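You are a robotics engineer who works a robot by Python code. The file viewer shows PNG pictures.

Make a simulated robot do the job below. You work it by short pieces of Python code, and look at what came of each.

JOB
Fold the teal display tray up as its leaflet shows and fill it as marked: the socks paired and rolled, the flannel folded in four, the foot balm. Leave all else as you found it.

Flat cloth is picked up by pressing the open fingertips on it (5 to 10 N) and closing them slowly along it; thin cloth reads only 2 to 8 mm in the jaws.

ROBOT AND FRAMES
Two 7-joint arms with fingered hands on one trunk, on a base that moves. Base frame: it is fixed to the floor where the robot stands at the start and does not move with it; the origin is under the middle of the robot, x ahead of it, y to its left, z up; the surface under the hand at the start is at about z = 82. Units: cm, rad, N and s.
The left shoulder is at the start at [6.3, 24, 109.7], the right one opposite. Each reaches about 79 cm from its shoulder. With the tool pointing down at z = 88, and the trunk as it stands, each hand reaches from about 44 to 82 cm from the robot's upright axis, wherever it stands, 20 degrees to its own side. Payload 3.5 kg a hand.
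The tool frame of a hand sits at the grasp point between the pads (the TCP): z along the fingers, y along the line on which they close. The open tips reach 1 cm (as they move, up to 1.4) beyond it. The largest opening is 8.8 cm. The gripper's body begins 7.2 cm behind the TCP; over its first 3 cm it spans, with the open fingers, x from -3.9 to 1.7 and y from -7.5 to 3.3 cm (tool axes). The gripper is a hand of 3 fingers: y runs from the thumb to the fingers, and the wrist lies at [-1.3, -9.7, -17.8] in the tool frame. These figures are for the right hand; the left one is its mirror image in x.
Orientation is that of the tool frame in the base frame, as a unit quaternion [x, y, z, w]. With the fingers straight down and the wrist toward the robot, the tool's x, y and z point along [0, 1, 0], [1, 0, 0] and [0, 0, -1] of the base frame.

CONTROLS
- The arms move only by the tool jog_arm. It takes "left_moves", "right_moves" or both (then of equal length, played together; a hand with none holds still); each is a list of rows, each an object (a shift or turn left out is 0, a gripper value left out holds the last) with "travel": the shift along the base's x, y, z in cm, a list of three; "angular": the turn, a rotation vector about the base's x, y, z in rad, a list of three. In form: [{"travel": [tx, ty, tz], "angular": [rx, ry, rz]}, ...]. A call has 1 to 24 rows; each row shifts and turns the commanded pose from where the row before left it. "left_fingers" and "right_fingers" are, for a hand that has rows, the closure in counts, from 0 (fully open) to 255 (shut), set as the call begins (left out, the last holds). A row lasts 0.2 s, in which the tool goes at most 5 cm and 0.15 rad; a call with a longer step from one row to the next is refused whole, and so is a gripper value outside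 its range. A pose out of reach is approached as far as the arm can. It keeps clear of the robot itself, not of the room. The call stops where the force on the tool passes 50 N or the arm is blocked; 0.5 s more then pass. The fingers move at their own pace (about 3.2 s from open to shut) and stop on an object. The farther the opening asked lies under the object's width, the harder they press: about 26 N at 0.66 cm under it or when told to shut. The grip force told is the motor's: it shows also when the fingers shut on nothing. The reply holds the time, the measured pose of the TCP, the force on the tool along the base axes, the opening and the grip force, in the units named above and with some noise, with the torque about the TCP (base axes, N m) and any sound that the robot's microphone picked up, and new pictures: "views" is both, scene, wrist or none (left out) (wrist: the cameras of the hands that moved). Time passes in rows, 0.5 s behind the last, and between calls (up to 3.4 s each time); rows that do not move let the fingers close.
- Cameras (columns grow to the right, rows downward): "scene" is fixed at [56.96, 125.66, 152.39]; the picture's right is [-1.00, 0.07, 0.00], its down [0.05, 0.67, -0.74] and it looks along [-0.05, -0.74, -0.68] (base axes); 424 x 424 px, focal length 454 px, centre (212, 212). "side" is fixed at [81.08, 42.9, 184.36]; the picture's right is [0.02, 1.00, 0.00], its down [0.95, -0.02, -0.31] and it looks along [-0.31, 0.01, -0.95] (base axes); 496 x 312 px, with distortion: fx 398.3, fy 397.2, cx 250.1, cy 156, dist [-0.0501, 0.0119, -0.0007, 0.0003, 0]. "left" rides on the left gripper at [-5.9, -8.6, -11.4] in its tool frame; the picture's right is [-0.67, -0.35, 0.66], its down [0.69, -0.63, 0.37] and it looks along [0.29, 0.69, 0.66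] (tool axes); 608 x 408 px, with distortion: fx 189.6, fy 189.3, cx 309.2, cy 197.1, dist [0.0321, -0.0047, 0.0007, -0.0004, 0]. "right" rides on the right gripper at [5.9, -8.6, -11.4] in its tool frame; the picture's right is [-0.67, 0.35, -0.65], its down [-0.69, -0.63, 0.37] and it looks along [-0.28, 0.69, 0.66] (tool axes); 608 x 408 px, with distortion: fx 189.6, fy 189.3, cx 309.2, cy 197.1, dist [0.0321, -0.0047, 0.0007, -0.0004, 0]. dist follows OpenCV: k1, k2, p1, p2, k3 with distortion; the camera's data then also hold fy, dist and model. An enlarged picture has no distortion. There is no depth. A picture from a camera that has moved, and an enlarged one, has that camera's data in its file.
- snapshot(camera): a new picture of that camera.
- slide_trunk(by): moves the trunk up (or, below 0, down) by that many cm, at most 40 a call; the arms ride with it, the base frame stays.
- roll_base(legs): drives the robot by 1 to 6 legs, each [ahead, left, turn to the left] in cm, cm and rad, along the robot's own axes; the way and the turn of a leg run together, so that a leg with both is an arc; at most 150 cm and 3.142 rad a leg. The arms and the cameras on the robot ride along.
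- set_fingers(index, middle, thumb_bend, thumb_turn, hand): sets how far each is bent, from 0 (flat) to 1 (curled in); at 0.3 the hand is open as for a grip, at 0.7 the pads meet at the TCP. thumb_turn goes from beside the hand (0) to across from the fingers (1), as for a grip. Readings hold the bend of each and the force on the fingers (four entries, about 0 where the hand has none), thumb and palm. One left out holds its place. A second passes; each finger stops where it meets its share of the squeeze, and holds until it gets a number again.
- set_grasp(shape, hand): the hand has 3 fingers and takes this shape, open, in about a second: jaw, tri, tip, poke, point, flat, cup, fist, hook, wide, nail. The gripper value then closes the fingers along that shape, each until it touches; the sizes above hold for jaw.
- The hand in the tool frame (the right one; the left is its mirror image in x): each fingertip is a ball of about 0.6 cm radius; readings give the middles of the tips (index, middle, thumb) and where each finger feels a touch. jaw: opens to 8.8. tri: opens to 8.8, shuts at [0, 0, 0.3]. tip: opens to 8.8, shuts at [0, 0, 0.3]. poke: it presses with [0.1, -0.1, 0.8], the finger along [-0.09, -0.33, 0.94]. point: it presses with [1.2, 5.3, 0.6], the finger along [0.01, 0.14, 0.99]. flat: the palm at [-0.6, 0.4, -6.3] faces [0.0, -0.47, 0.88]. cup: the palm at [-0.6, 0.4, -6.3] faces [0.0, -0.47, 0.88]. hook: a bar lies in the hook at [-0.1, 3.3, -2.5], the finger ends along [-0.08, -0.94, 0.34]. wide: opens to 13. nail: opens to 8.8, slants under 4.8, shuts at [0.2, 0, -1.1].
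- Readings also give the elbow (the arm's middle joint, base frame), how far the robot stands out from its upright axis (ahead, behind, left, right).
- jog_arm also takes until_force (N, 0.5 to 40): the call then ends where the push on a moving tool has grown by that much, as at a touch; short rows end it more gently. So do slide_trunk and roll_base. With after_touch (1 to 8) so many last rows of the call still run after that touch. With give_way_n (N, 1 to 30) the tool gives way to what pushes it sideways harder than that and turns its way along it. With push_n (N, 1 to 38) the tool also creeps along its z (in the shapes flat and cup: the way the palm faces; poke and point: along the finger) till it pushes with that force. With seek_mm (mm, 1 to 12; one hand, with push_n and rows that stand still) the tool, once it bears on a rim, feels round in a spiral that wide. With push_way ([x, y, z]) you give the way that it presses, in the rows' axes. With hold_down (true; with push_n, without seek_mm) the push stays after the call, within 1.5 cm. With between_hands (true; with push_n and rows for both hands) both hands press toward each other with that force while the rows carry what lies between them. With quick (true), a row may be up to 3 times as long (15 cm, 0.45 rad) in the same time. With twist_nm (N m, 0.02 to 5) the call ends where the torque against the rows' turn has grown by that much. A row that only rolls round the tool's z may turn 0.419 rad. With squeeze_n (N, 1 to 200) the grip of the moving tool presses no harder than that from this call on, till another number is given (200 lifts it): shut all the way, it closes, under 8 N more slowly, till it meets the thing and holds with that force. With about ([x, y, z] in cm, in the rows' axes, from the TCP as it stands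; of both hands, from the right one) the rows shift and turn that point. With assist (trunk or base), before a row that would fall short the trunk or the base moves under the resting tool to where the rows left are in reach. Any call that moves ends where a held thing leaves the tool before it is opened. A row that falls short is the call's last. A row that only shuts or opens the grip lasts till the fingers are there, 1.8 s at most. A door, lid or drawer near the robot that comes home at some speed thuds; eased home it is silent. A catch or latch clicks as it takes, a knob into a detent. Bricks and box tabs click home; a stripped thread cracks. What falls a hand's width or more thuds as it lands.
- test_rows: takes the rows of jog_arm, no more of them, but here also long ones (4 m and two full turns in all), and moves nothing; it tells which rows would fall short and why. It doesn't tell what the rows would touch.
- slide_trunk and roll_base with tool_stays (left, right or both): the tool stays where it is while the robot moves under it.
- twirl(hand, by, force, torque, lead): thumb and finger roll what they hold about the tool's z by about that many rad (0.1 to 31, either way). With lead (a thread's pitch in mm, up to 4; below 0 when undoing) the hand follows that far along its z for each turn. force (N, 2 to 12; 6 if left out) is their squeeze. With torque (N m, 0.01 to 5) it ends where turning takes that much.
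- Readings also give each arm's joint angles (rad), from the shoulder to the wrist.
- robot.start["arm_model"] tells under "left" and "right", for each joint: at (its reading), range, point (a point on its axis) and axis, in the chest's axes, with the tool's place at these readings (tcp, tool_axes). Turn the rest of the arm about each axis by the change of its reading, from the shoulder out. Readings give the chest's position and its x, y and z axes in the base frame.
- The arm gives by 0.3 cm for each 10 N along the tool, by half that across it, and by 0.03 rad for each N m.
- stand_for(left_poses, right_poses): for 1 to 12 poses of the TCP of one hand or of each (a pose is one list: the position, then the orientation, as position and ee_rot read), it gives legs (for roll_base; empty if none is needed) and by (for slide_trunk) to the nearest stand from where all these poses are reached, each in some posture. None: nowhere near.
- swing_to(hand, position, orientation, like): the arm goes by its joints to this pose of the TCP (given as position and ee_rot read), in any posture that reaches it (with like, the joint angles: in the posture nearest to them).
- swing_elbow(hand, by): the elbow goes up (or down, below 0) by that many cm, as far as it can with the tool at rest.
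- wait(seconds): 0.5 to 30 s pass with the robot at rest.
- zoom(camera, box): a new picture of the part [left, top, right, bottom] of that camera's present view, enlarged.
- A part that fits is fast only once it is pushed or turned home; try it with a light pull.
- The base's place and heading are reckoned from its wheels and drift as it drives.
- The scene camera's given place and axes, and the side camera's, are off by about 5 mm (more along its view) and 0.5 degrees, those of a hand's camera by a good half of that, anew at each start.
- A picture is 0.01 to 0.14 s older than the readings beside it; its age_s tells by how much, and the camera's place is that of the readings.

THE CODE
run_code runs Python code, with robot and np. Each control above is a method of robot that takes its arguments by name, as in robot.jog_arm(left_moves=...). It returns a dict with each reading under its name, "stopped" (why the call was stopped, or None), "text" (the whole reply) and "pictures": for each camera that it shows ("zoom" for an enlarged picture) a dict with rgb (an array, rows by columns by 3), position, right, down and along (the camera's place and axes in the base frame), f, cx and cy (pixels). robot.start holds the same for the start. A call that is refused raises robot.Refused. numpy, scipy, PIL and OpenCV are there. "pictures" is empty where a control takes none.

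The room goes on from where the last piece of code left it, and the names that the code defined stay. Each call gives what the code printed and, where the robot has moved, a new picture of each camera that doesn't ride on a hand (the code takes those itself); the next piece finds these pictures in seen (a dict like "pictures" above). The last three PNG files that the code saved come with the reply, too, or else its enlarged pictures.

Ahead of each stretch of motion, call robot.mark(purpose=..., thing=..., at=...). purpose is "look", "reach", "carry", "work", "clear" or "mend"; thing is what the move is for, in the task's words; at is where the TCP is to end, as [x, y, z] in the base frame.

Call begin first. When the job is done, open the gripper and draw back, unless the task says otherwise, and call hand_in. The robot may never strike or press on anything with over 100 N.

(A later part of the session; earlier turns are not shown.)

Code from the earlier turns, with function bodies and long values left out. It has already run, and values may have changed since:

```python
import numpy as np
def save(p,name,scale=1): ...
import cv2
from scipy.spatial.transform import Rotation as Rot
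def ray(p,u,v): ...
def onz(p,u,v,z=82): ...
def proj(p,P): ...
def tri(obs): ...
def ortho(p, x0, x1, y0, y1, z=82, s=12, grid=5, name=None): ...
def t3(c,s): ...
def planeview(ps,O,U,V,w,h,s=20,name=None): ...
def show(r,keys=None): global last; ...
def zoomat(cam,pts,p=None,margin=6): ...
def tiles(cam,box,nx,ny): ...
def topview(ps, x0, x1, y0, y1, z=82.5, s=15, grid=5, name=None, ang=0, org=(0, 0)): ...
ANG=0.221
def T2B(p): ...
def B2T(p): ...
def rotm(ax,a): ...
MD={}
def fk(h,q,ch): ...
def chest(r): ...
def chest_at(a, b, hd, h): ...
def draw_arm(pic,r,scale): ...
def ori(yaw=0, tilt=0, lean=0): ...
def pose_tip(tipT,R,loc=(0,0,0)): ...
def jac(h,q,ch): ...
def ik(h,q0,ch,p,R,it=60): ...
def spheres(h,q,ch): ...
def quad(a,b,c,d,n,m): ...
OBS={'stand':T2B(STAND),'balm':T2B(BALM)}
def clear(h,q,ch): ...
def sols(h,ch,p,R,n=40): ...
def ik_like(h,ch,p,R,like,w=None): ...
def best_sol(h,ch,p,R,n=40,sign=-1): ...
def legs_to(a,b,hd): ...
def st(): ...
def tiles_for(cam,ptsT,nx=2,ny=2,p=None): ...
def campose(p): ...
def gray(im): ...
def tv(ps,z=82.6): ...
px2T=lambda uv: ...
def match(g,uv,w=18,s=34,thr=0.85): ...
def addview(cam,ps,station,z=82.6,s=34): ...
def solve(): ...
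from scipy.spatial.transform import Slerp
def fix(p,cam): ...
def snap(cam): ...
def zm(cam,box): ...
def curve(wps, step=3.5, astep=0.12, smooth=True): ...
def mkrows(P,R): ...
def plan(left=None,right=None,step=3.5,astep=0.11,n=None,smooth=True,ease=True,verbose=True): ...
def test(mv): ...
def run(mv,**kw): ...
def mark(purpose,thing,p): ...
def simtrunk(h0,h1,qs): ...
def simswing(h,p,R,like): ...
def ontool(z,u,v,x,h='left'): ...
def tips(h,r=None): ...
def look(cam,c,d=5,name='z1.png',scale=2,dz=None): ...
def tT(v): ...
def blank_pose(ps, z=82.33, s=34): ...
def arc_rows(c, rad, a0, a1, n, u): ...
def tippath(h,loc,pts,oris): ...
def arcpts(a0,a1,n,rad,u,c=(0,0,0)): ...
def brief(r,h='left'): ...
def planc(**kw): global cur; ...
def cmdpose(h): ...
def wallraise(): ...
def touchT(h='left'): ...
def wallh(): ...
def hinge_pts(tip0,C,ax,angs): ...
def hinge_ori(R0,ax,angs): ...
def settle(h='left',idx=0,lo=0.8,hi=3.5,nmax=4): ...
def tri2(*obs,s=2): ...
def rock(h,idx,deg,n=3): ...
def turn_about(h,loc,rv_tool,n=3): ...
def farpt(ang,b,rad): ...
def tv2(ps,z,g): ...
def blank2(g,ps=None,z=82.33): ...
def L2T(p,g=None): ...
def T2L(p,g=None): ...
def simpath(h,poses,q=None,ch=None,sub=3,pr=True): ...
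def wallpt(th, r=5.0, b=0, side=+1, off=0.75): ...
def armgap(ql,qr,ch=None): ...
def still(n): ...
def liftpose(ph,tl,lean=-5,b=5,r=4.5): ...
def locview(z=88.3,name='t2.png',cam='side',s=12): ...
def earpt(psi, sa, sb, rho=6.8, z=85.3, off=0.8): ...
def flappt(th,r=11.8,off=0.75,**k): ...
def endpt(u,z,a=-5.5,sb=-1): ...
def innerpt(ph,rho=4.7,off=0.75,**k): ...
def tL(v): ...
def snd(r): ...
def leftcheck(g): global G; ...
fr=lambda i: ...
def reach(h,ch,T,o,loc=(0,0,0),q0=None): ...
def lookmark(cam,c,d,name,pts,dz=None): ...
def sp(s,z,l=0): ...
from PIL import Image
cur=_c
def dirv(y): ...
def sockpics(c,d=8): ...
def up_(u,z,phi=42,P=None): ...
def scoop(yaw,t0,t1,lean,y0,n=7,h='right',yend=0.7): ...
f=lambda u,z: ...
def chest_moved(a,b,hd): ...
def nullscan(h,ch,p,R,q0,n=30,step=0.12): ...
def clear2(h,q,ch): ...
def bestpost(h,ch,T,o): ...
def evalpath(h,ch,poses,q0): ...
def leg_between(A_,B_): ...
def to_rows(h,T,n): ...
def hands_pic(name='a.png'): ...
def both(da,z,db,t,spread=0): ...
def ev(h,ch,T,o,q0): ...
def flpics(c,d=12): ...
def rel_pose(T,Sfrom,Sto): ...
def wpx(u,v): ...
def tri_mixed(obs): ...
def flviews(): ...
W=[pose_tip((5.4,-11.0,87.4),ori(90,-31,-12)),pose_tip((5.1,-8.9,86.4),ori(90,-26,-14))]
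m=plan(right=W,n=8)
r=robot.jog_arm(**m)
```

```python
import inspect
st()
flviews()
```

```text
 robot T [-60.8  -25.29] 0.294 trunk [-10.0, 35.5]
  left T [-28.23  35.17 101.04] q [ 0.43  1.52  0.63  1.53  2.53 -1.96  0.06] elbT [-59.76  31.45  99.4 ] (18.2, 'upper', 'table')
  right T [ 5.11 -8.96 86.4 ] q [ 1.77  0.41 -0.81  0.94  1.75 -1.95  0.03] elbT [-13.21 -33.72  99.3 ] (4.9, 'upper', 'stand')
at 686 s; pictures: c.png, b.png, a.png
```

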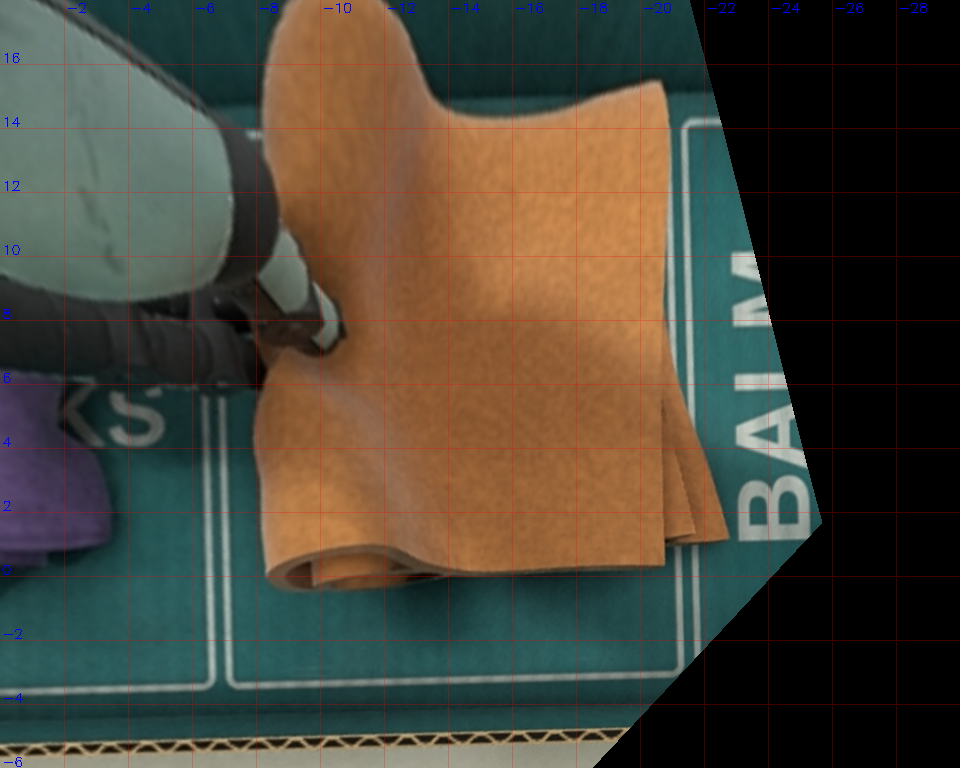

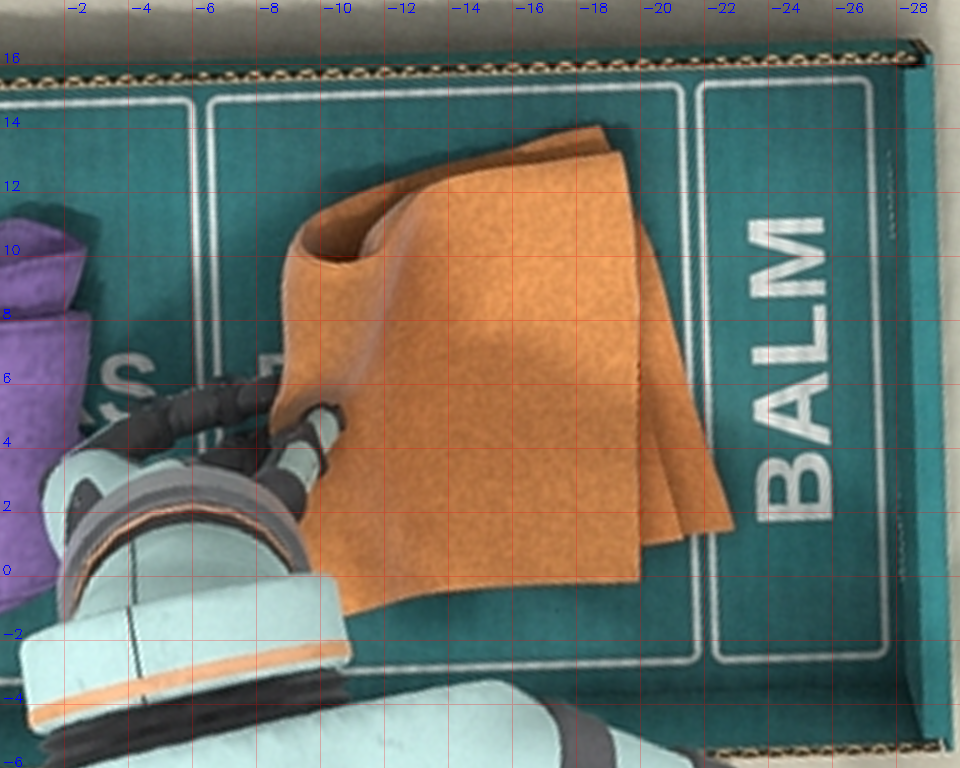

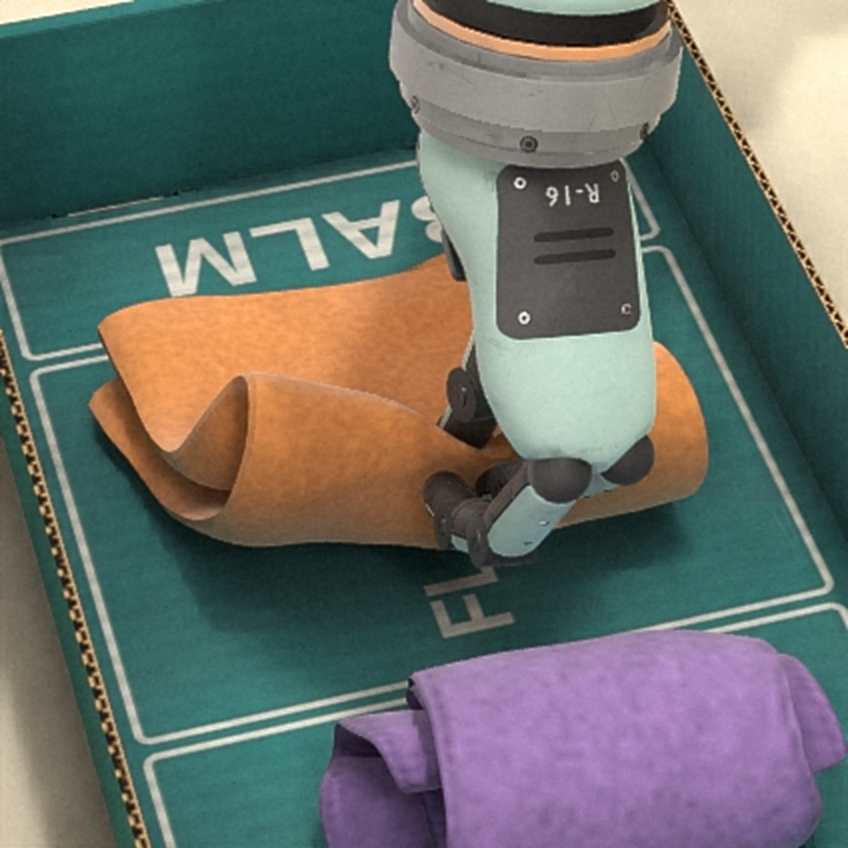

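```python
for o in [(84,-26,-14),(84,-20,-14),(84,-16,-14),(84,-20,-18)]:
    print(o);plan(right=[pose_tip((5.6,-8.3,86.2),ori(*o))],n=6)
print(last['right_fingertips'],last['right_opening'] if 'right_opening' in last else [k for k in last])
```

```text
(84, -26, -14)
 sim right 6 rows; worst (3.8, 'upper', 'stand', 6) margin 0.76 err 0.02 q [ 1.81  0.36 -0.82  0.82  1.71 -1.91  0.06] elb [-13.6  -31.98 100.04]
(84, -20, -14)
 sim right 6 rows; worst (4.8, 'upper', 'stand', 1) margin 0.81 err 0.01 q [ 1.75  0.43 -0.78  0.96  1.69 -1.84  0.08] elb [-12.81 -34.42  98.7 ]
(84, -16, -14)
 sim right 6 rows; worst (4.9, 'upper', 'stand', 1) margin 0.81 err 0.02 q [ 1.7   0.47 -0.76  1.04  1.67 -1.79  0.08] elb [-12.48 -35.89  97.78]
(84, -20, -18)
 sim right 6 rows; worst (4.9, 'upper', 'stand', 1) margin 0.81 err 0.01 q [ 1.73  0.45 -0.8   1.05  1.64 -1.82  0.09] elb [-12.64 -35.16  98.22]
[[0.46, 0.03, 0.24], [-0.93, 0.1, 0.41], [0.01, -1.54, 0.28]] ['stopped', 'text', 't', 'left_position', 'left_ee_rot', 'left_ft_force', 'left_wrist_torque', 'left_grip_width', 'left_finger_force', 'left_shape', 'left_bend', 'left_finger forces', 'left_fingertips', 'left_joint angles', 'left_elbow', 'right_position', 'right_ee_rot', 'right_ft_force', 'right_wrist_torque', 'right_grip_width', 'right_finger_force', 'right_shape', 'right_bend', 'right_finger forces', 'right_fingertips', 'right_joint angles', 'right_elbow', "right joints allow a turn about the tool's z of", 'trunk travel left (down, up)', 'robot x, y, heading', 'stands out', 'chest position', 'chest axes', 'pictures']
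at 686 s; pictures: none, as the robot has not moved
```

```python
P=pose_tip((5.6,-8.3,86.2),ori(84,-18,-14))
mark('carry','flannel',P[0])
r=robot.jog_arm(**plan(right=[P],n=7));brief(r,'right');st();flviews()
```

```text
sim right 7 rows; worst (4.8, 'upper', 'stand', 1) margin 0.81 err 0.01 q [ 1.73  0.45 -0.77  1.    1.68 -1.82  0.08] elb [-12.63 -35.17  98.24]
t 687.6 None tip [ 5.21 -8.32 85.92] [ 5.61 -9.68 86.47] F [-1.06  0.75 -2.6 ] ff [0.0, 0.0, 0.0, 0.1, 0.0, 0.1] touch None ft [0.46, 0.03, 0.24] otherF [-0.3  -0.44 -2.3 ] []
 robot T [-60.8  -25.29] 0.294 trunk [-10.0, 35.5]
  left T [-28.23  35.16 101.05] q [ 0.43  1.52  0.63  1.53  2.53 -1.96  0.06] elbT [-59.76  31.45  99.4 ] (18.2, 'upper', 'table')
  right T [ 5.6  -8.28 86.26] q [ 1.72  0.45 -0.77  1.03  1.68 -1.82  0.09] elbT [-12.78 -35.46  98.2 ] (5.7, 'fore', 'tray')
at 688 s; pictures: scene, side, c.png, b.png, a.png
```

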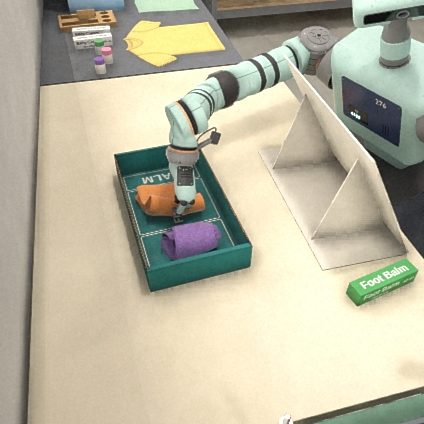

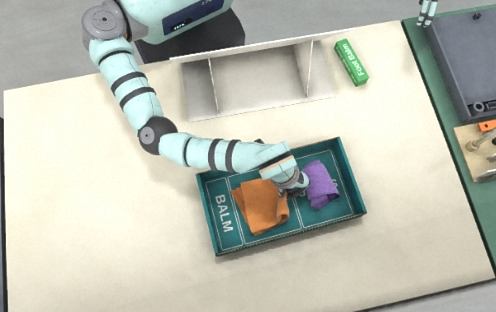

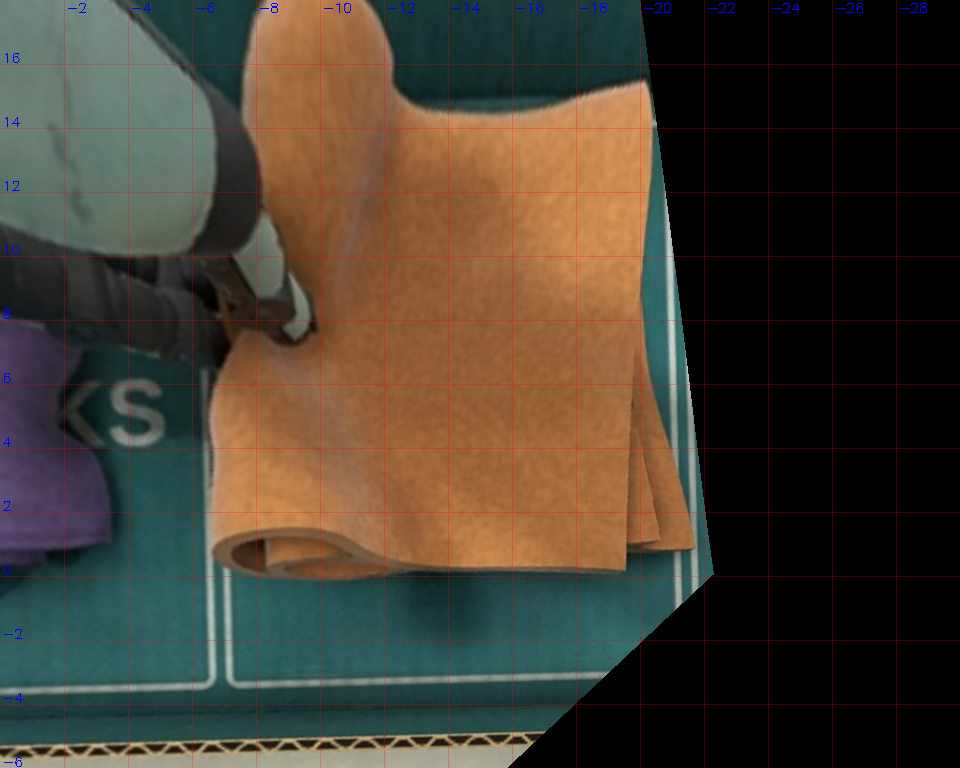

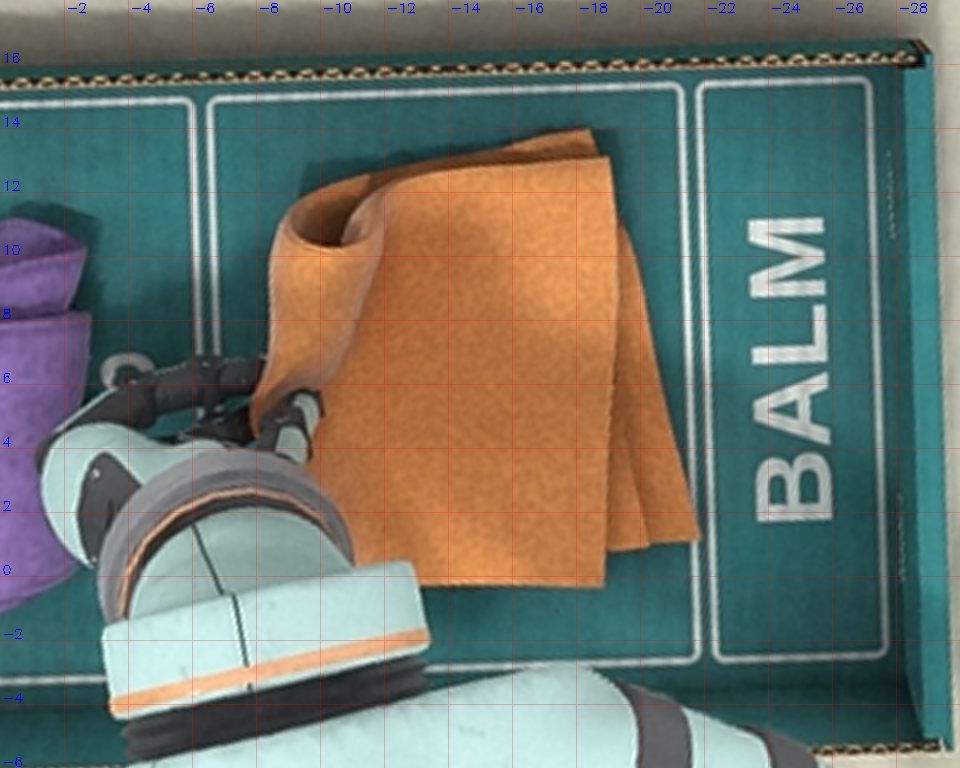

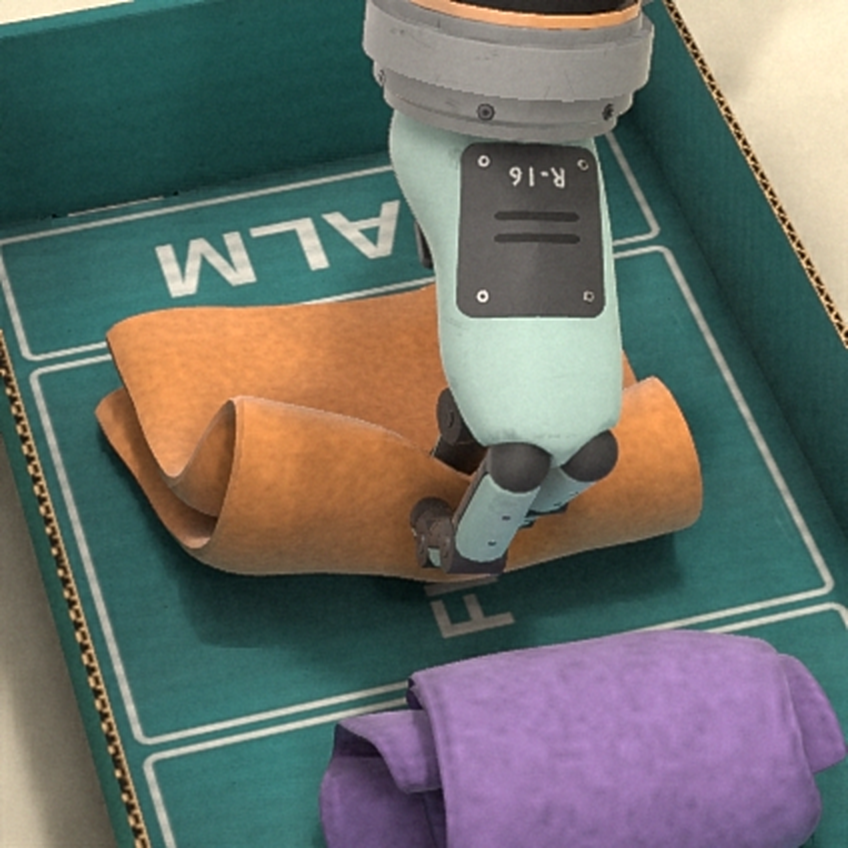

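```python
P=pose_tip((5.6,-7.3,87.0),ori(84,-14,-14))
mark('clear','flannel',P[0])
pl=plan(right=[P],n=5)
r=robot.jog_arm(right_moves=still(3)+pl['right_moves'],right_fingers=180);brief(r,'right');st();flviews()
```

```text
sim right 5 rows; worst (5.8, 'upper', 'stand', 1) margin 0.85 err 0.01 q [ 1.72  0.45 -0.74  1.03  1.66 -1.76  0.07] elb [-12.57 -35.46  98.07]
t 690.3 None tip [ 5.36 -5.49 86.08] [ 5.42 -9.25 87.23] F [-1.11  0.56 -1.3 ] ff [0.0, 0.0, 0.0, 0.0, 0.0, 0.0] touch None ft [0.49, 1.93, 0.3] otherF [-0.28 -0.35 -2.5 ] []
 robot T [-60.8  -25.29] 0.294 trunk [-10.0, 35.5]
  left T [-28.22  35.18 101.04] q [ 0.43  1.52  0.63  1.53  2.53 -1.96  0.06] elbT [-59.76  31.45  99.4 ] (18.2, 'upper', 'table')
  right T [ 5.59 -7.3  86.94] q [ 1.71  0.46 -0.74  1.05  1.67 -1.76  0.08] elbT [-12.75 -35.77  97.9 ] (5.7, 'fore', 'tray')
at 690 s; pictures: scene, side, c.png, b.png, a.png
```

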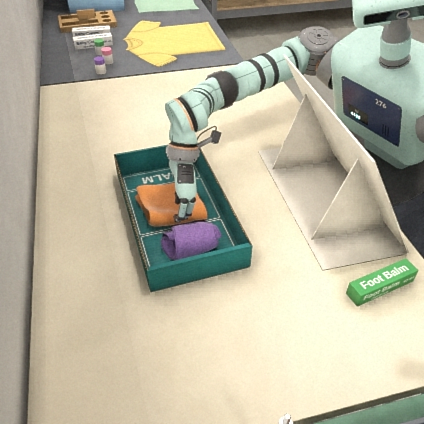

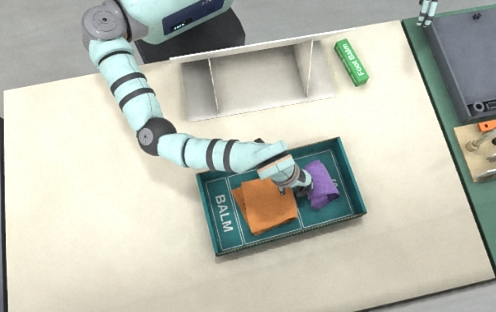

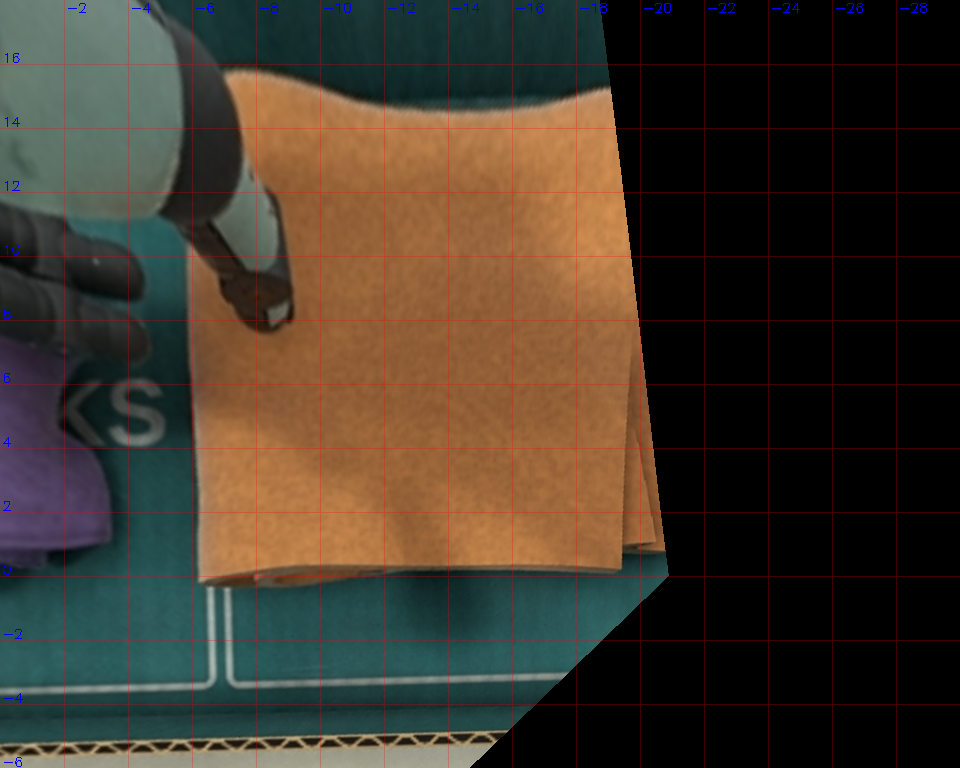

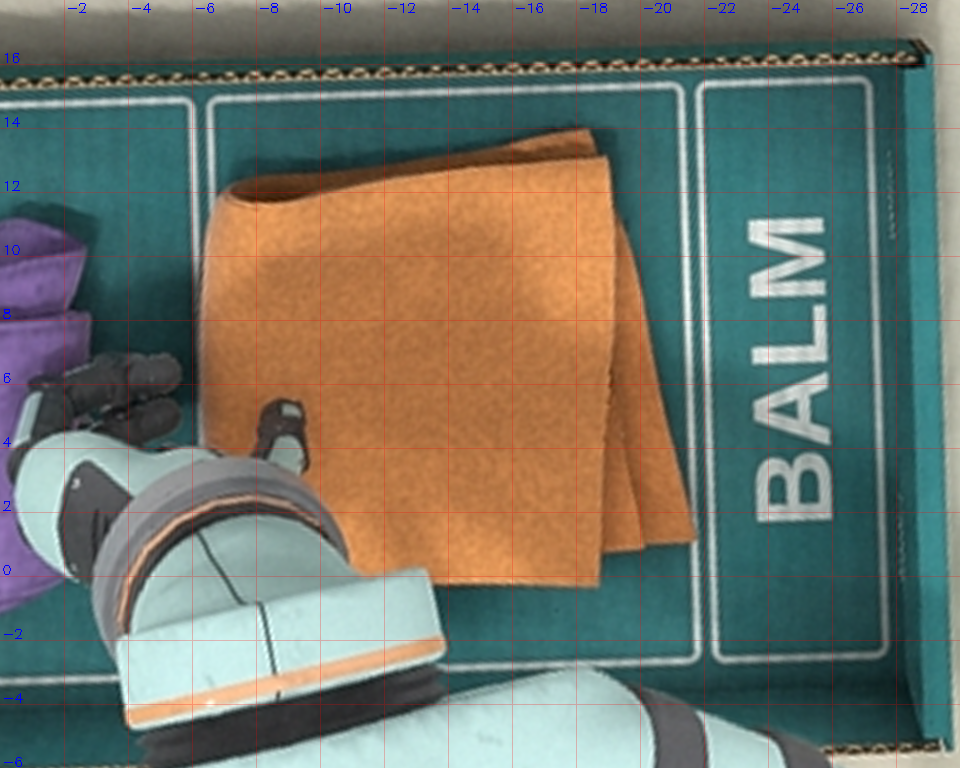

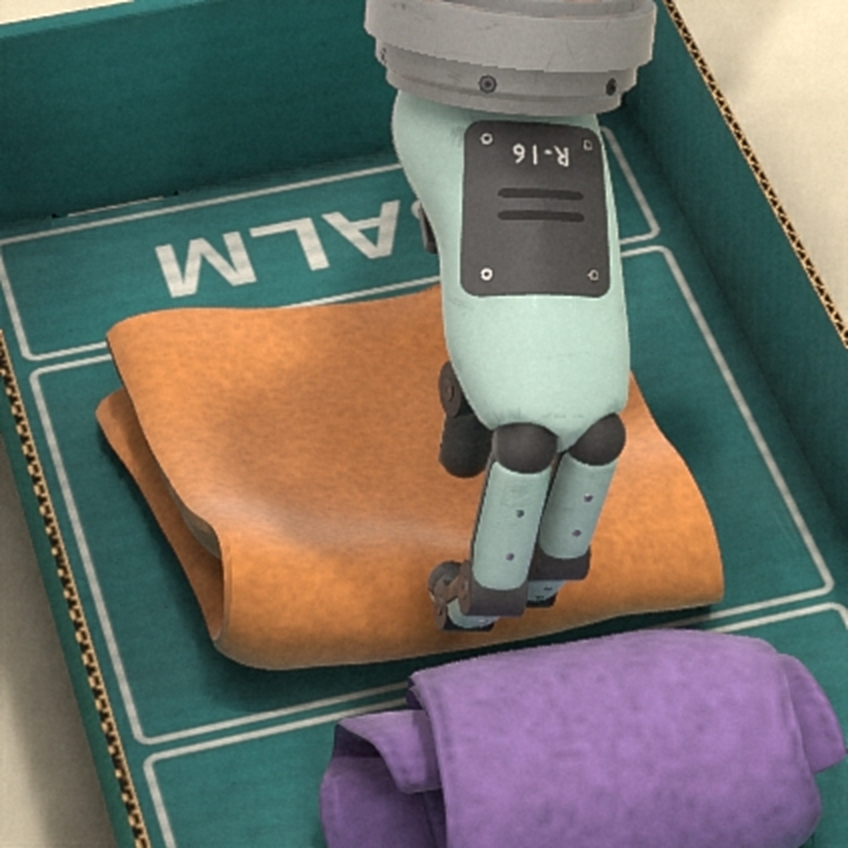

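```python
pr=snap('right');p,R,q=cur('right')
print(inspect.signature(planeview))
# view of the tool's y-z plane from the hand camera
def toolplane(pic,h,x0,name,s=45):
    p,R,q=cur(h)
    O=p+R@np.array([x0,-8,-9.]);im=planeview([pic],O,R[:,1],R[:,2],16,11,s)
    for y in range(-8,9):
        cv2.line(im,(int((y+8)*s),0),(int((y+8)*s),im.shape[0]),(255,0,0),1);cv2.putText(im,str(y),(int((y+8)*s)+2,12),0,0.45,(0,0,255),1)
    for z in range(-9,3):
        cv2.line(im,(0,int((z+9)*s)),(im.shape[1],int((z+9)*s)),(255,0,0),1);cv2.putText(im,str(z),(2,int((z+9)*s)-2),0,0.45,(0,0,255),1)
    if name: Image.fromarray(im).save(name)
    return im
toolplane(pr,'right',0.3,'a.png')
look('scene',(-27.5,20.3,84),9,'b.png',dz=3)
pl_=snap('left');Image.fromarray(pl_['rgb']).resize((1216,816),Image.LANCZOS).save('c.png')
```

```text
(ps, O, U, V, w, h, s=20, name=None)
at 690 s; pictures: a.png, b.png, c.png
```

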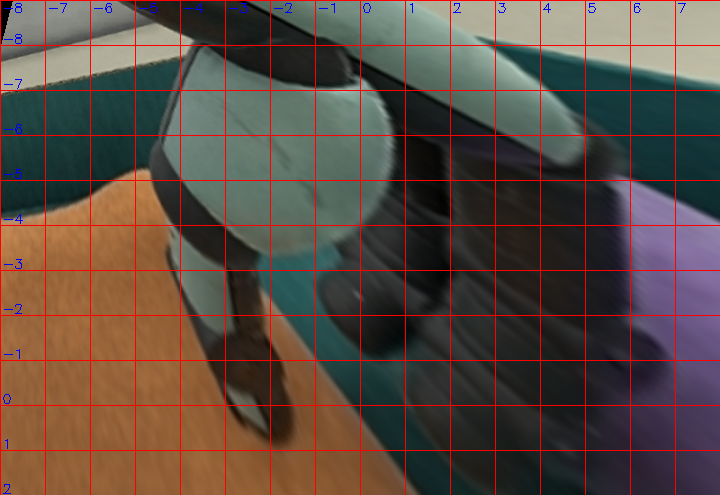

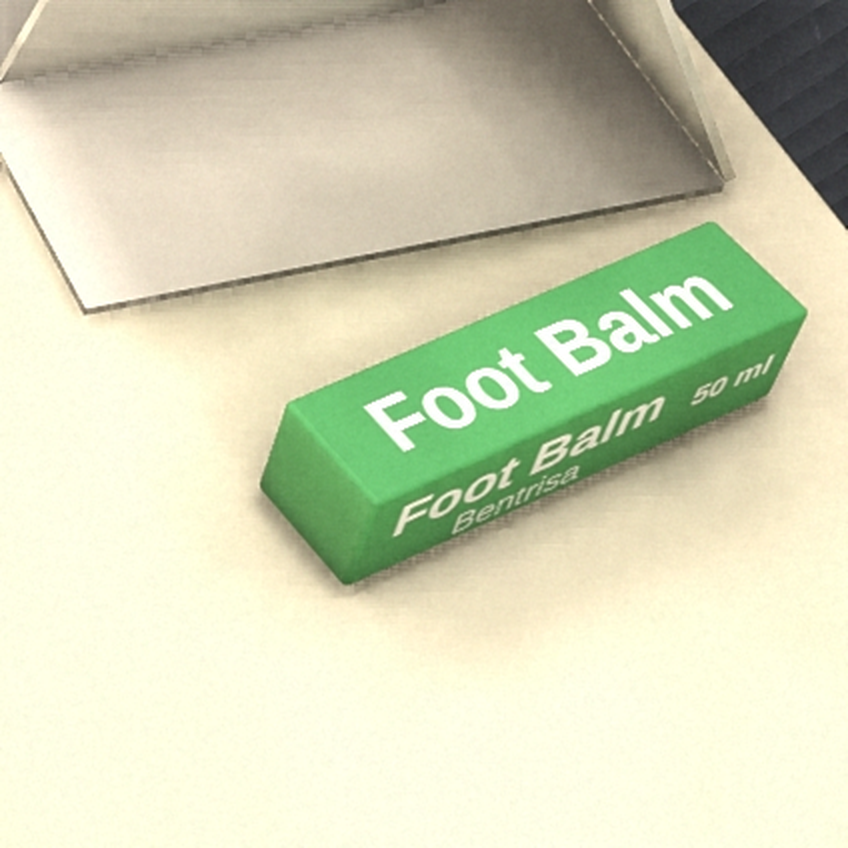

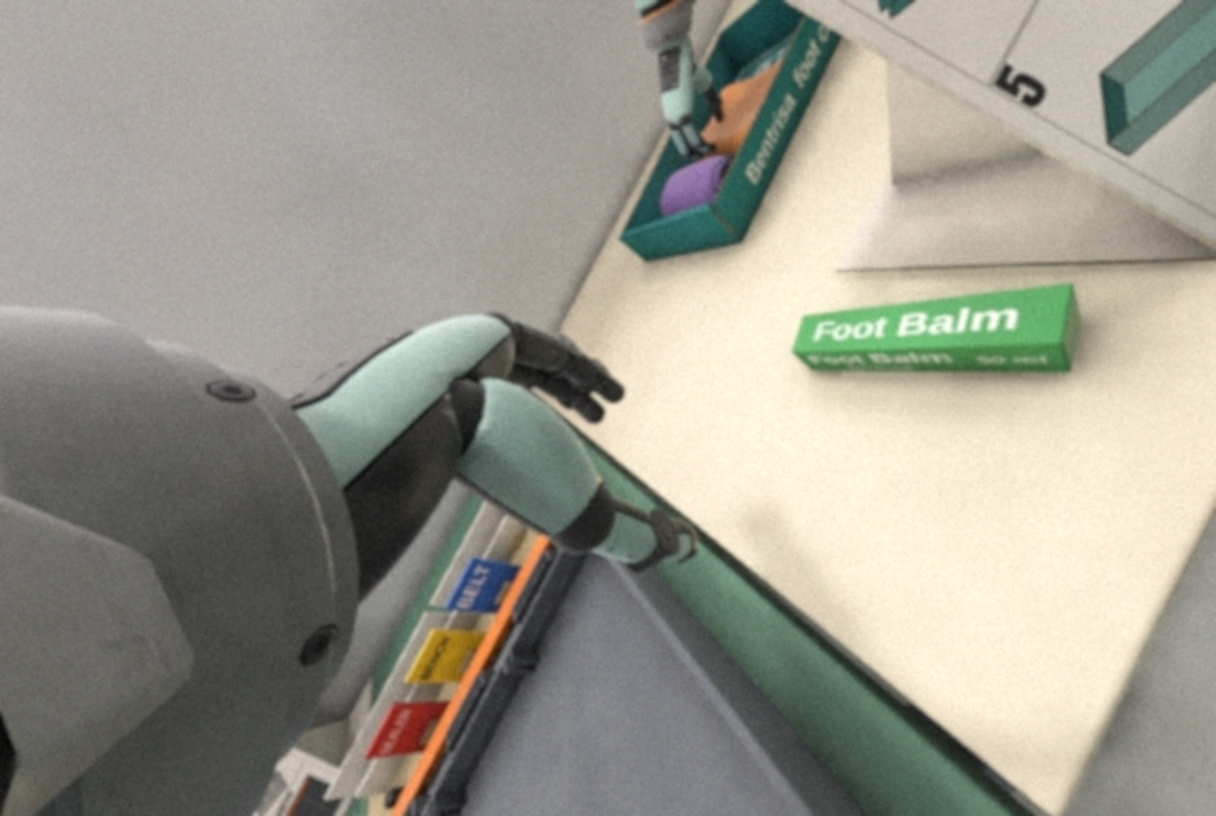

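```python
zl=look('left',(-27.5,20.3,84),8.5,'a.png',dz=2)
zs=look('side',(-27.5,20.3,84),9,'b.png',dz=2)
zc=look('scene',(-27.5,20.3,84),9,None,dz=3)
ch=chest(last)
for o in [(-81,-12,-8),(-81,-12,0),(-81,-12,10),(-81,0,15)]:
    print(o,bestpost('left',ch,(-27.9,20,84.7),o),reach('left',ch,(-27.9,20,84.7),o,q0=cur('left')[2]))
for rb in [(-60.8,-25.3,-0.5,12),(-60.8,-25.3,-0.7,12),(-60.8,-35,-0.5,12),(-60.8,-35,-0.5,16),(-60.8,-25.3,-0.7,16),(-60.8,-40,-0.4,14)]:
    for o in [(91.5,-12,0),(91.5,-12,-8)]:
        print(rb,o,bestpost('left',chest_at(*rb),(5,-24.3,85),o))
```

```text
(-81, -12, -8) ((5.0, 'palm', 'stand'), 0.16, array([ 0.96,  1.56, -0.47,  1.86,  2.7 , -1.93, -0.42]), array([-53.,  32., 101.])) (0.0, 0.14, 1.85, (1.1, 'palm', 'balm'))
(-81, -12, 0) ((4.4, 'palm', 'stand'), 0.26, array([ 0.8 ,  1.64, -0.34,  1.95,  2.6 , -1.74, -0.59]), array([-56.,  32., 102.])) (0.0, 0.24, 1.94, (1.2, 'palm', 'balm'))
(-81, -12, 10) ((3.6, 'palm', 'stand'), 0.34, array([ 0.49,  1.79, -0.12,  2.04,  2.53, -1.41, -0.88]), array([-59.,  31., 106.])) (0.0, 0.36, 2.04, (1.2, 'palm', 'balm'))
(-81, 0, 15) ((3.6, 'palm', 'stand'), 0.18, array([ 0.01,  1.74,  0.3 ,  1.96,  2.68, -1.31, -1.15]), array([-62.,  31., 104.])) (0.0, 0.3, 1.99, (1.4, 'palm', 'balm'))
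(-60.8, -25.3, -0.5, 12) (91.5, -12, 0) None
(-60.8, -25.3, -0.5, 12) (91.5, -12, -8) ((1.6, 'fore', 'stand'), 0.31, array([ 1.51, -0.09,  2.18,  0.83, -1.8 , -1.28,  2.24]), array([-24., -28., 116.]))
(-60.8, -25.3, -0.7, 12) (91.5, -12, 0) None
(-60.8, -25.3, -0.7, 12) (91.5, -12, -8) ((0.5, 'upper', 'stand'), 0.15, array([ 0.84,  0.92, -0.88,  1.19,  1.63, -2.1 , -2.85]), array([-15.,  -8., 111.]))
(-60.8, -35, -0.5, 12) (91.5, -12, 0) ((0.9, 'upper', 'stand'), 0.37, array([ 1.34, -0.03,  1.84,  0.96, -1.32, -1.48,  1.92]), array([-23., -34., 113.]))
(-60.8, -35, -0.5, 12) (91.5, -12, -8) ((3.0, 'upper', 'stand'), 0.29, array([ 1.39, -0.12,  1.94,  1.13, -1.42, -1.25,  1.85]), array([-25., -37., 113.]))
(-60.8, -35, -0.5, 16) (91.5, -12, 0) ((8.1, 'upper', 'stand'), 0.23, array([ 1.33,  0.6 , -2.33,  0.62,  2.51, -1.33,  2.66]), array([-18., -21., 121.]))
(-60.8, -35, -0.5, 16) (91.5, -12, -8) ((1.0, 'fore', 'stand'), 0.34, array([ 1.19, -0.06,  1.76,  0.87, -1.31, -1.31,  2.03]), array([-25., -32., 114.]))
(-60.8, -25.3, -0.7, 16) (91.5, -12, 0) ((3.1, 'upper', 'stand'), 0.49, array([ 1.27,  0.11,  2.07,  0.76, -1.56, -1.41,  2.17]), array([-22., -28., 117.]))
(-60.8, -25.3, -0.7, 16) (91.5, -12, -8) ((3.7, 'fore', 'stand'), 0.36, array([ 1.35,  0.03,  2.21,  0.95, -1.75, -1.15,  2.13]), array([-24., -30., 118.]))
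(-60.8, -40, -0.4, 14) (91.5, -12, 0) ((7.8, 'upper', 'stand'), 0.18, array([ 1.42,  0.62, -2.39,  0.69,  2.51, -1.3 ,  2.6 ]), array([-18., -23., 121.]))
(-60.8, -40, -0.4, 14) (91.5, -12, -8) ((1.4, 'upper', 'stand'), 0.31, array([ 1.18, -0.09,  1.59,  0.93, -1.13, -1.39,  1.93]), array([-26., -35., 112.]))
at 690 s; pictures: a.png, b.png
```

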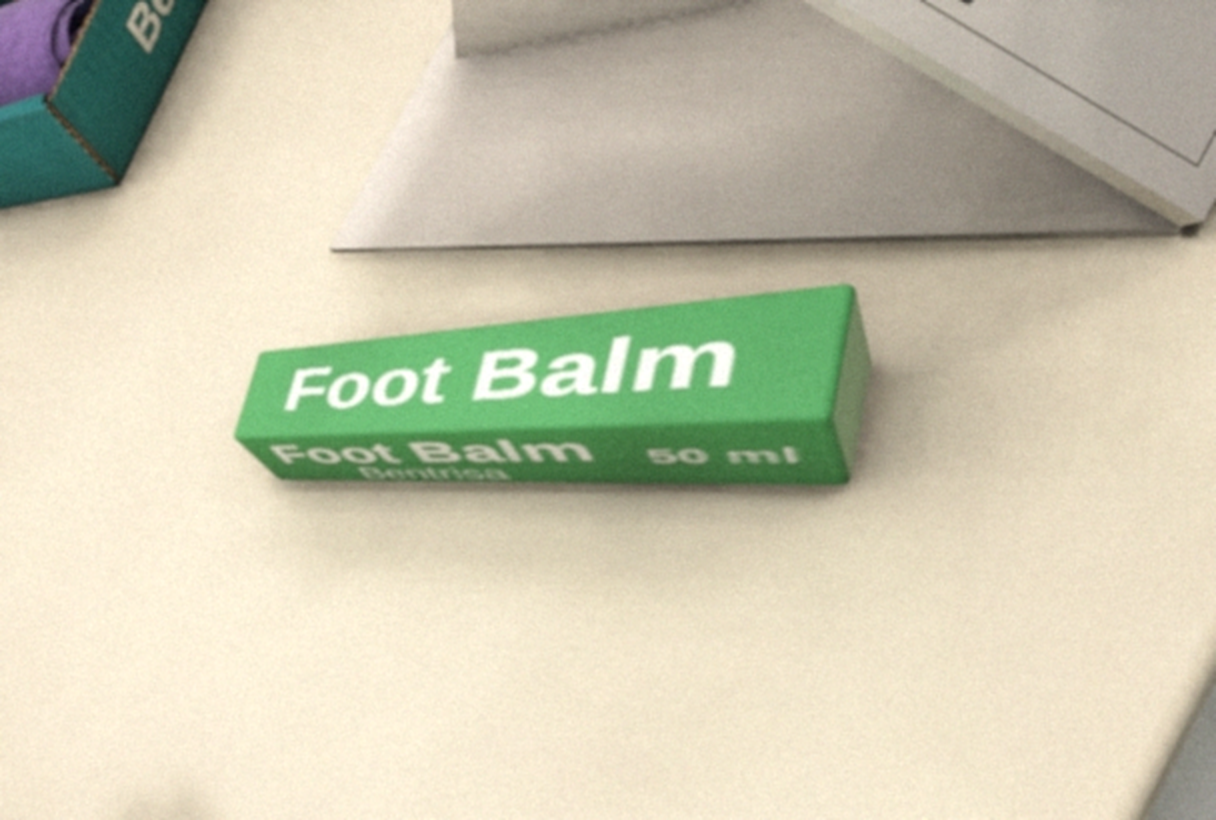

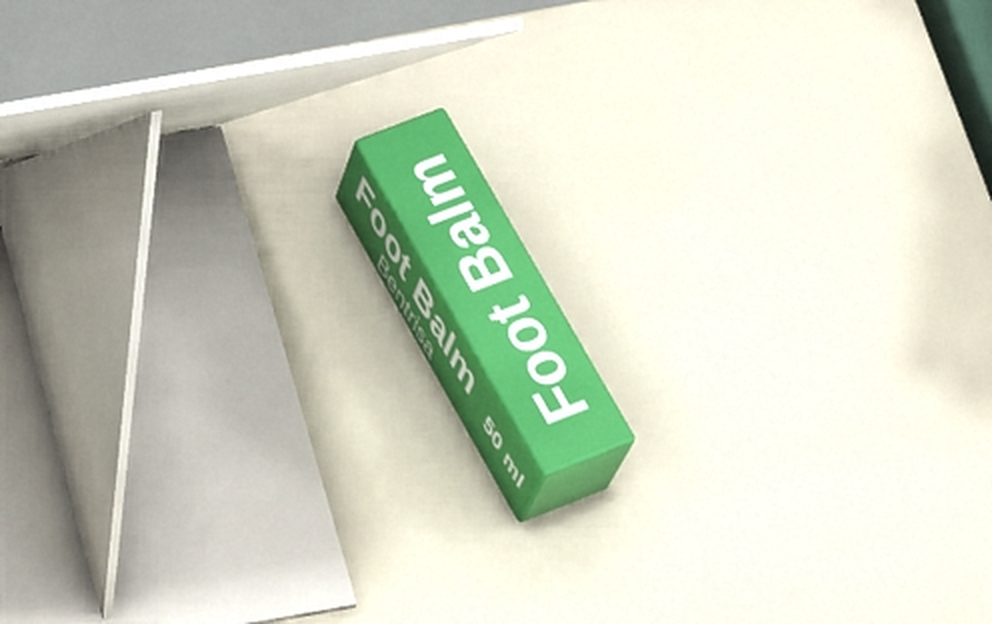

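```python
C=[tri2((zl,234,436),(zs,635,438)),tri2((zl,261,352),(zs,545,478)),tri2((zl,853,285),(zs,356,141)),tri2((zl,833,418),(zs,443,107))]
for c in C:print(c)
print(tri2((zl,281,479),(zs,611,486)),tri2((zl,872,357),(zs,336,200)))
def onz(p,u,v,z,s=2):
    d=np.array(p['along'])+np.array(p['right'])*((u/s-.25)-p['cx'])/p['f']+np.array(p['down'])*((v/s-.25)-p['cy'])/p['f'];o=np.array(p['position'],float)
    return B2T(o+d*(z-o[2])/d[2])
print('bottom',[onz(zl,u,v,82.03) for u,v in[(281,479),(849,483),(872,357)]])
for z in (85.3,85.5,85.7):
    Q=np.array([onz(zl,u,v,z) for u,v in[(234,436),(261,352),(853,285),(833,418)]]);print(z,Q[:,:2].round(2).tolist(),Q.mean(0),np.linalg.norm(Q[0]-Q[1]).round(2),np.linalg.norm(Q[2]-Q[3]).round(2),np.linalg.norm(Q[0]-Q[3]).round(2),np.degrees(np.arctan2(*(Q[0]+Q[1]-Q[2]-Q[3])[1::-1])))
```

```text
(array([-20.89,  23.11,  85.41]), [0.04, 0.04])
(array([-20.24,  19.77,  85.29]), [0.01, 0.01])
(array([-34.04,  17.54,  85.33]), [0.04, 0.04])
(array([-34.64,  20.87,  85.32]), [0.04, 0.04])
(array([-20.92,  23.2 ,  82.06]), [0.03, 0.03]) (array([-33.99,  17.47,  81.92]), [0.03, 0.03])
bottom [array([-20.92,  23.17,  82.03]), array([-34.57,  20.9 ,  82.03]), array([-34.04,  17.51,  82.03])]
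85.3 [[-20.77, 23.1], [-20.25, 19.78], [-34.0, 17.55], [-34.61, 20.88]] [-27.41  20.33  85.3 ] 3.35 3.38 14.01 9.150488414553331
85.5 [[-20.93, 23.18], [-20.41, 19.89], [-34.06, 17.68], [-34.66, 20.98]] [-27.51  20.43  85.5 ] 3.33 3.36 13.9 9.150488414553326
85.7 [[-21.08, 23.26], [-20.57, 20.0], [-34.11, 17.81], [-34.7, 21.08]] [-27.61  20.54  85.7 ] 3.3 3.33 13.79 9.150488414553351
at 690 s; pictures: none, as the robot has not moved
```

```python
import time
from scipy.spatial import cKDTree
BC=np.array([-27.46,20.33,85.33]);BY=9.2
KD={k:cKDTree(v) for k,v in OBS.items()}
def clr(h,q,ch,keys=('stand','tray','rack')):
    S,N=spheres(h,q,ch);best=(99,'','')
    for k in keys:
        d=KD[k].query(S[:,:3])[0]-S[:,3];i=d.argmin()
        if d[i]<best[0]:best=(round(float(d[i]),1),N[i],k)
    return best
def boxR(yaw,pitch=0,roll=0): return Rot.from_euler('z',ANG).as_matrix()@Rot.from_euler('ZYX',[yaw,pitch,roll],degrees=True).as_matrix()
RA=Rot.from_euler('z',-ANG).as_matrix()
def gpose(cT,Rb,s,o,dz=-1.2):
    # cT: middle of the top face
    return T2B(cT)+Rb@np.array([s,0,dz]),Rb@RA@ori(*o)
def walk(h,q,ch,p,R,n=6):
    p0,R0=fk(h,q,ch)[:2];sl=Slerp([0,1],Rot.from_matrix([R0,R]))
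    for t in np.linspace(0,1,n+1)[1:]: q,e=ik(h,q,ch,p0+(p-p0)*t,sl(t).as_matrix(),it=25)
    lo,hi=MD[h]['rng'].T
    return q,e,float(np.minimum(q-lo,hi-q).min())
x,y,th=last['robot x, y, heading'];RB=(*B2T([x,y,0])[:2],th-ANG)
print(chest(last)[0],chest_at(*RB,-11)[0],chest_at(*RB,-10)[0],np.arcsin(0.3288))
qL0=walk('left',cur('left')[2],chest(last),*gpose(BC,boxR(BY),3.9,(-90,0,10)))[0];qR0=cur('right')[2];print(qL0)
rng=np.random.default_rng(0)
def score(v,h):
    a,b,z,yw,pt,rl,tl,ll,lr=v;ch=chest_at(*RB,h);Rb=boxR(yw,pt,rl)
    ql,el,ml=walk('left',qL0,ch,*gpose((a,b,z),Rb,4.2,(-90,tl,ll)),n=3)
    qr,er,mr=walk('right',qR0,ch,*gpose((a,b,z),Rb,-3.6,(90,-14,lr)),n=3)
    cl,cr,g=clr('left',ql,ch),clr('right',qr,ch),armgap(ql,qr,ch)
    s=min(cl[0],cr[0],2*g[0]+1,ml*25,mr*25,(ql[3]-0.3)*20,(qr[3]-0.3)*20,7)-3*(el+er)
    return s,cl,cr,g,ql,qr
lo_=np.array([-30,-15,93,-40,-30,-30,-10,-15,-25]);hi_=np.array([8,15,125,40,30,30,15,15,0])
RES={}
for h in (-11,-3,5):
    t0=time.time();best=(-99,None)
    while time.time()-t0<12:
        v=rng.uniform(lo_,hi_) if (best[1] is None or time.time()-t0<4) else np.clip(best[1]+rng.normal(size=9)*(hi_-lo_)*rng.choice([0.03,0.1]),lo_,hi_)
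        s=score(v,h)
        if s[0]>best[0]:best=(s[0],v,s)
    RES[h]=best;print(h,best[1].round(1),best[2])
```

```text
[  4.11  25.69 100.83] [ 4.09 24.91 98.12] [ 3.81 24.75 99.23] 0.335032645028302
[ 0.66  1.16  0.13  1.79  2.55 -2.12 -0.47]
-11 [-17.9  -6.5 115.7  33.4 -19.6  16.5  15.    9.7 -17.1] (np.float64(6.999087723938132), (7.4, 'fore', 'stand'), (7.0, 'palm', 'stand'), (3.8, 'palm', 'palm'), array([ 2.18,  0.97, -0.67,  1.66,  2.31, -2.07,  0.55]), array([ 2.03,  0.63, -0.45,  1.79,  2.18, -1.9 ,  0.23]))
-3 [-19.6  -6.7 115.7  35.2   0.5 -14.8  -0.5   0.9 -25. ] (np.float64(6.999391865517823), (7.5, 'fore', 'stand'), (7.3, 'upper', 'stand'), (5.5, 'palm', 'palm'), array([ 1.59,  0.97, -0.44,  1.77,  2.3 , -1.7 ,  0.5 ]), array([ 2.11,  0.52, -0.8 ,  1.63,  2.5 , -2.27,  0.34]))
5 [-21.9 -10.6 119.5  36.   -2.4  -5.   15.   -4.3  -8.8] (np.float64(6.999716430761955), (10.1, 'fore', 'stand'), (12.0, 'palm', 'stand'), (3.9, 'palm', 'palm'), array([ 1.31,  0.85, -0.38,  1.91,  2.11, -1.55,  0.48]), array([ 1.82,  0.59, -0.76,  1.74,  2.53, -2.14,  0.39]))
at 690 s; pictures: none, as the robot has not moved
```

```python
ch=chest(last)
def score2(v):
    a,b,z,yw,pt,rl,tl,ll,lr=v;Rb=boxR(yw,pt,rl)
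    ql,el,ml=walk('left',qL0,ch,*gpose((a,b,z),Rb,4.2,(-90,tl,ll)),n=3)
    qr,er,mr=walk('right',qR0,ch,*gpose((a,b,z),Rb,-3.6,(90,-14,lr)),n=3)
    cl,cr,g=clr('left',ql,ch),clr('right',qr,ch),armgap(ql,qr,ch)
    Pb=T2B((a,b,z))+np.array([[s,0,-1.7] for s in(-6,0,6)])@Rb.T;cb=KD['stand'].query(Pb)[0].min()-2.4
    s=min(cl[0],cr[0],2*g[0]-1,ml*20,mr*20,(ql[3]-0.3)*20,(qr[3]-0.3)*20,cb,6)-3*(el+er)
    s-=0.03*(abs(pt)+abs(rl))+0.01*abs(yw)+0.04*np.linalg.norm(np.array([a,b,z])-[3,-15,92])+0.02*np.linalg.norm(np.array([a,b,z])-[-25,20,92])
    return s,cl,cr,g,round(cb,1),ql,qr
for k in range(3):
    t0=time.time();best=(score2(RES[-11][1])[0],RES[-11][1]) if k==0 else (-99,None)
    while time.time()-t0<15:
        v=rng.uniform(lo_,hi_) if (best[1] is None or (k and time.time()-t0<4)) else np.clip(best[1]+rng.normal(size=9)*(hi_-lo_)*rng.choice([0.01,0.03,0.1])*(rng.random(9)<0.6),lo_,hi_)
        s=score2(v)
        if s[0]>best[0]:best=(s[0],v,s)
    print(best[1].round(1),best[2])
```

```text
[-14.   -6.9 117.5  36.2   0.   16.7  11.7   7.2 -18.4] (np.float64(3.089843232088389), (6.0, 'fore', 'stand'), (6.1, 'upper', 'stand'), (4.2, 'palm', 'palm'), np.float64(6.3), array([ 2.22,  0.83, -0.79,  1.27,  2.54, -2.16,  0.6 ]), array([ 2.08,  0.63, -0.48,  1.44,  2.54, -2.08,  0.2 ]))
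[ -9.5 -10.8 121.9  12.1  -4.   -0.2   3.4   6.7 -19.5] (np.float64(3.525559560662185), (6.0, 'upper', 'stand'), (6.6, 'upper', 'stand'), (4.1, 'palm', 'palm'), np.float64(11.8), array([ 2.38,  0.51, -0.65,  0.61,  2.54, -2.21, -0.01]), array([ 2.37,  0.67, -0.74,  1.25,  2.55, -2.38,  0.51]))
[ -9.7 -10.3 122.9  10.3 -22.6   0.5  12.6  -7.8  -8.2] (np.float64(2.9282086105690563), (6.0, 'upper', 'stand'), (6.6, 'upper', 'stand'), (4.2, 'palm', 'palm'), np.float64(11.7), array([ 2.36,  0.53, -0.55,  0.6 ,  2.54, -2.15, -0.14]), array([ 2.35,  0.67, -0.73,  1.36,  2.38, -2.33,  0.55]))
at 690 s; pictures: none, as the robot has not moved
```

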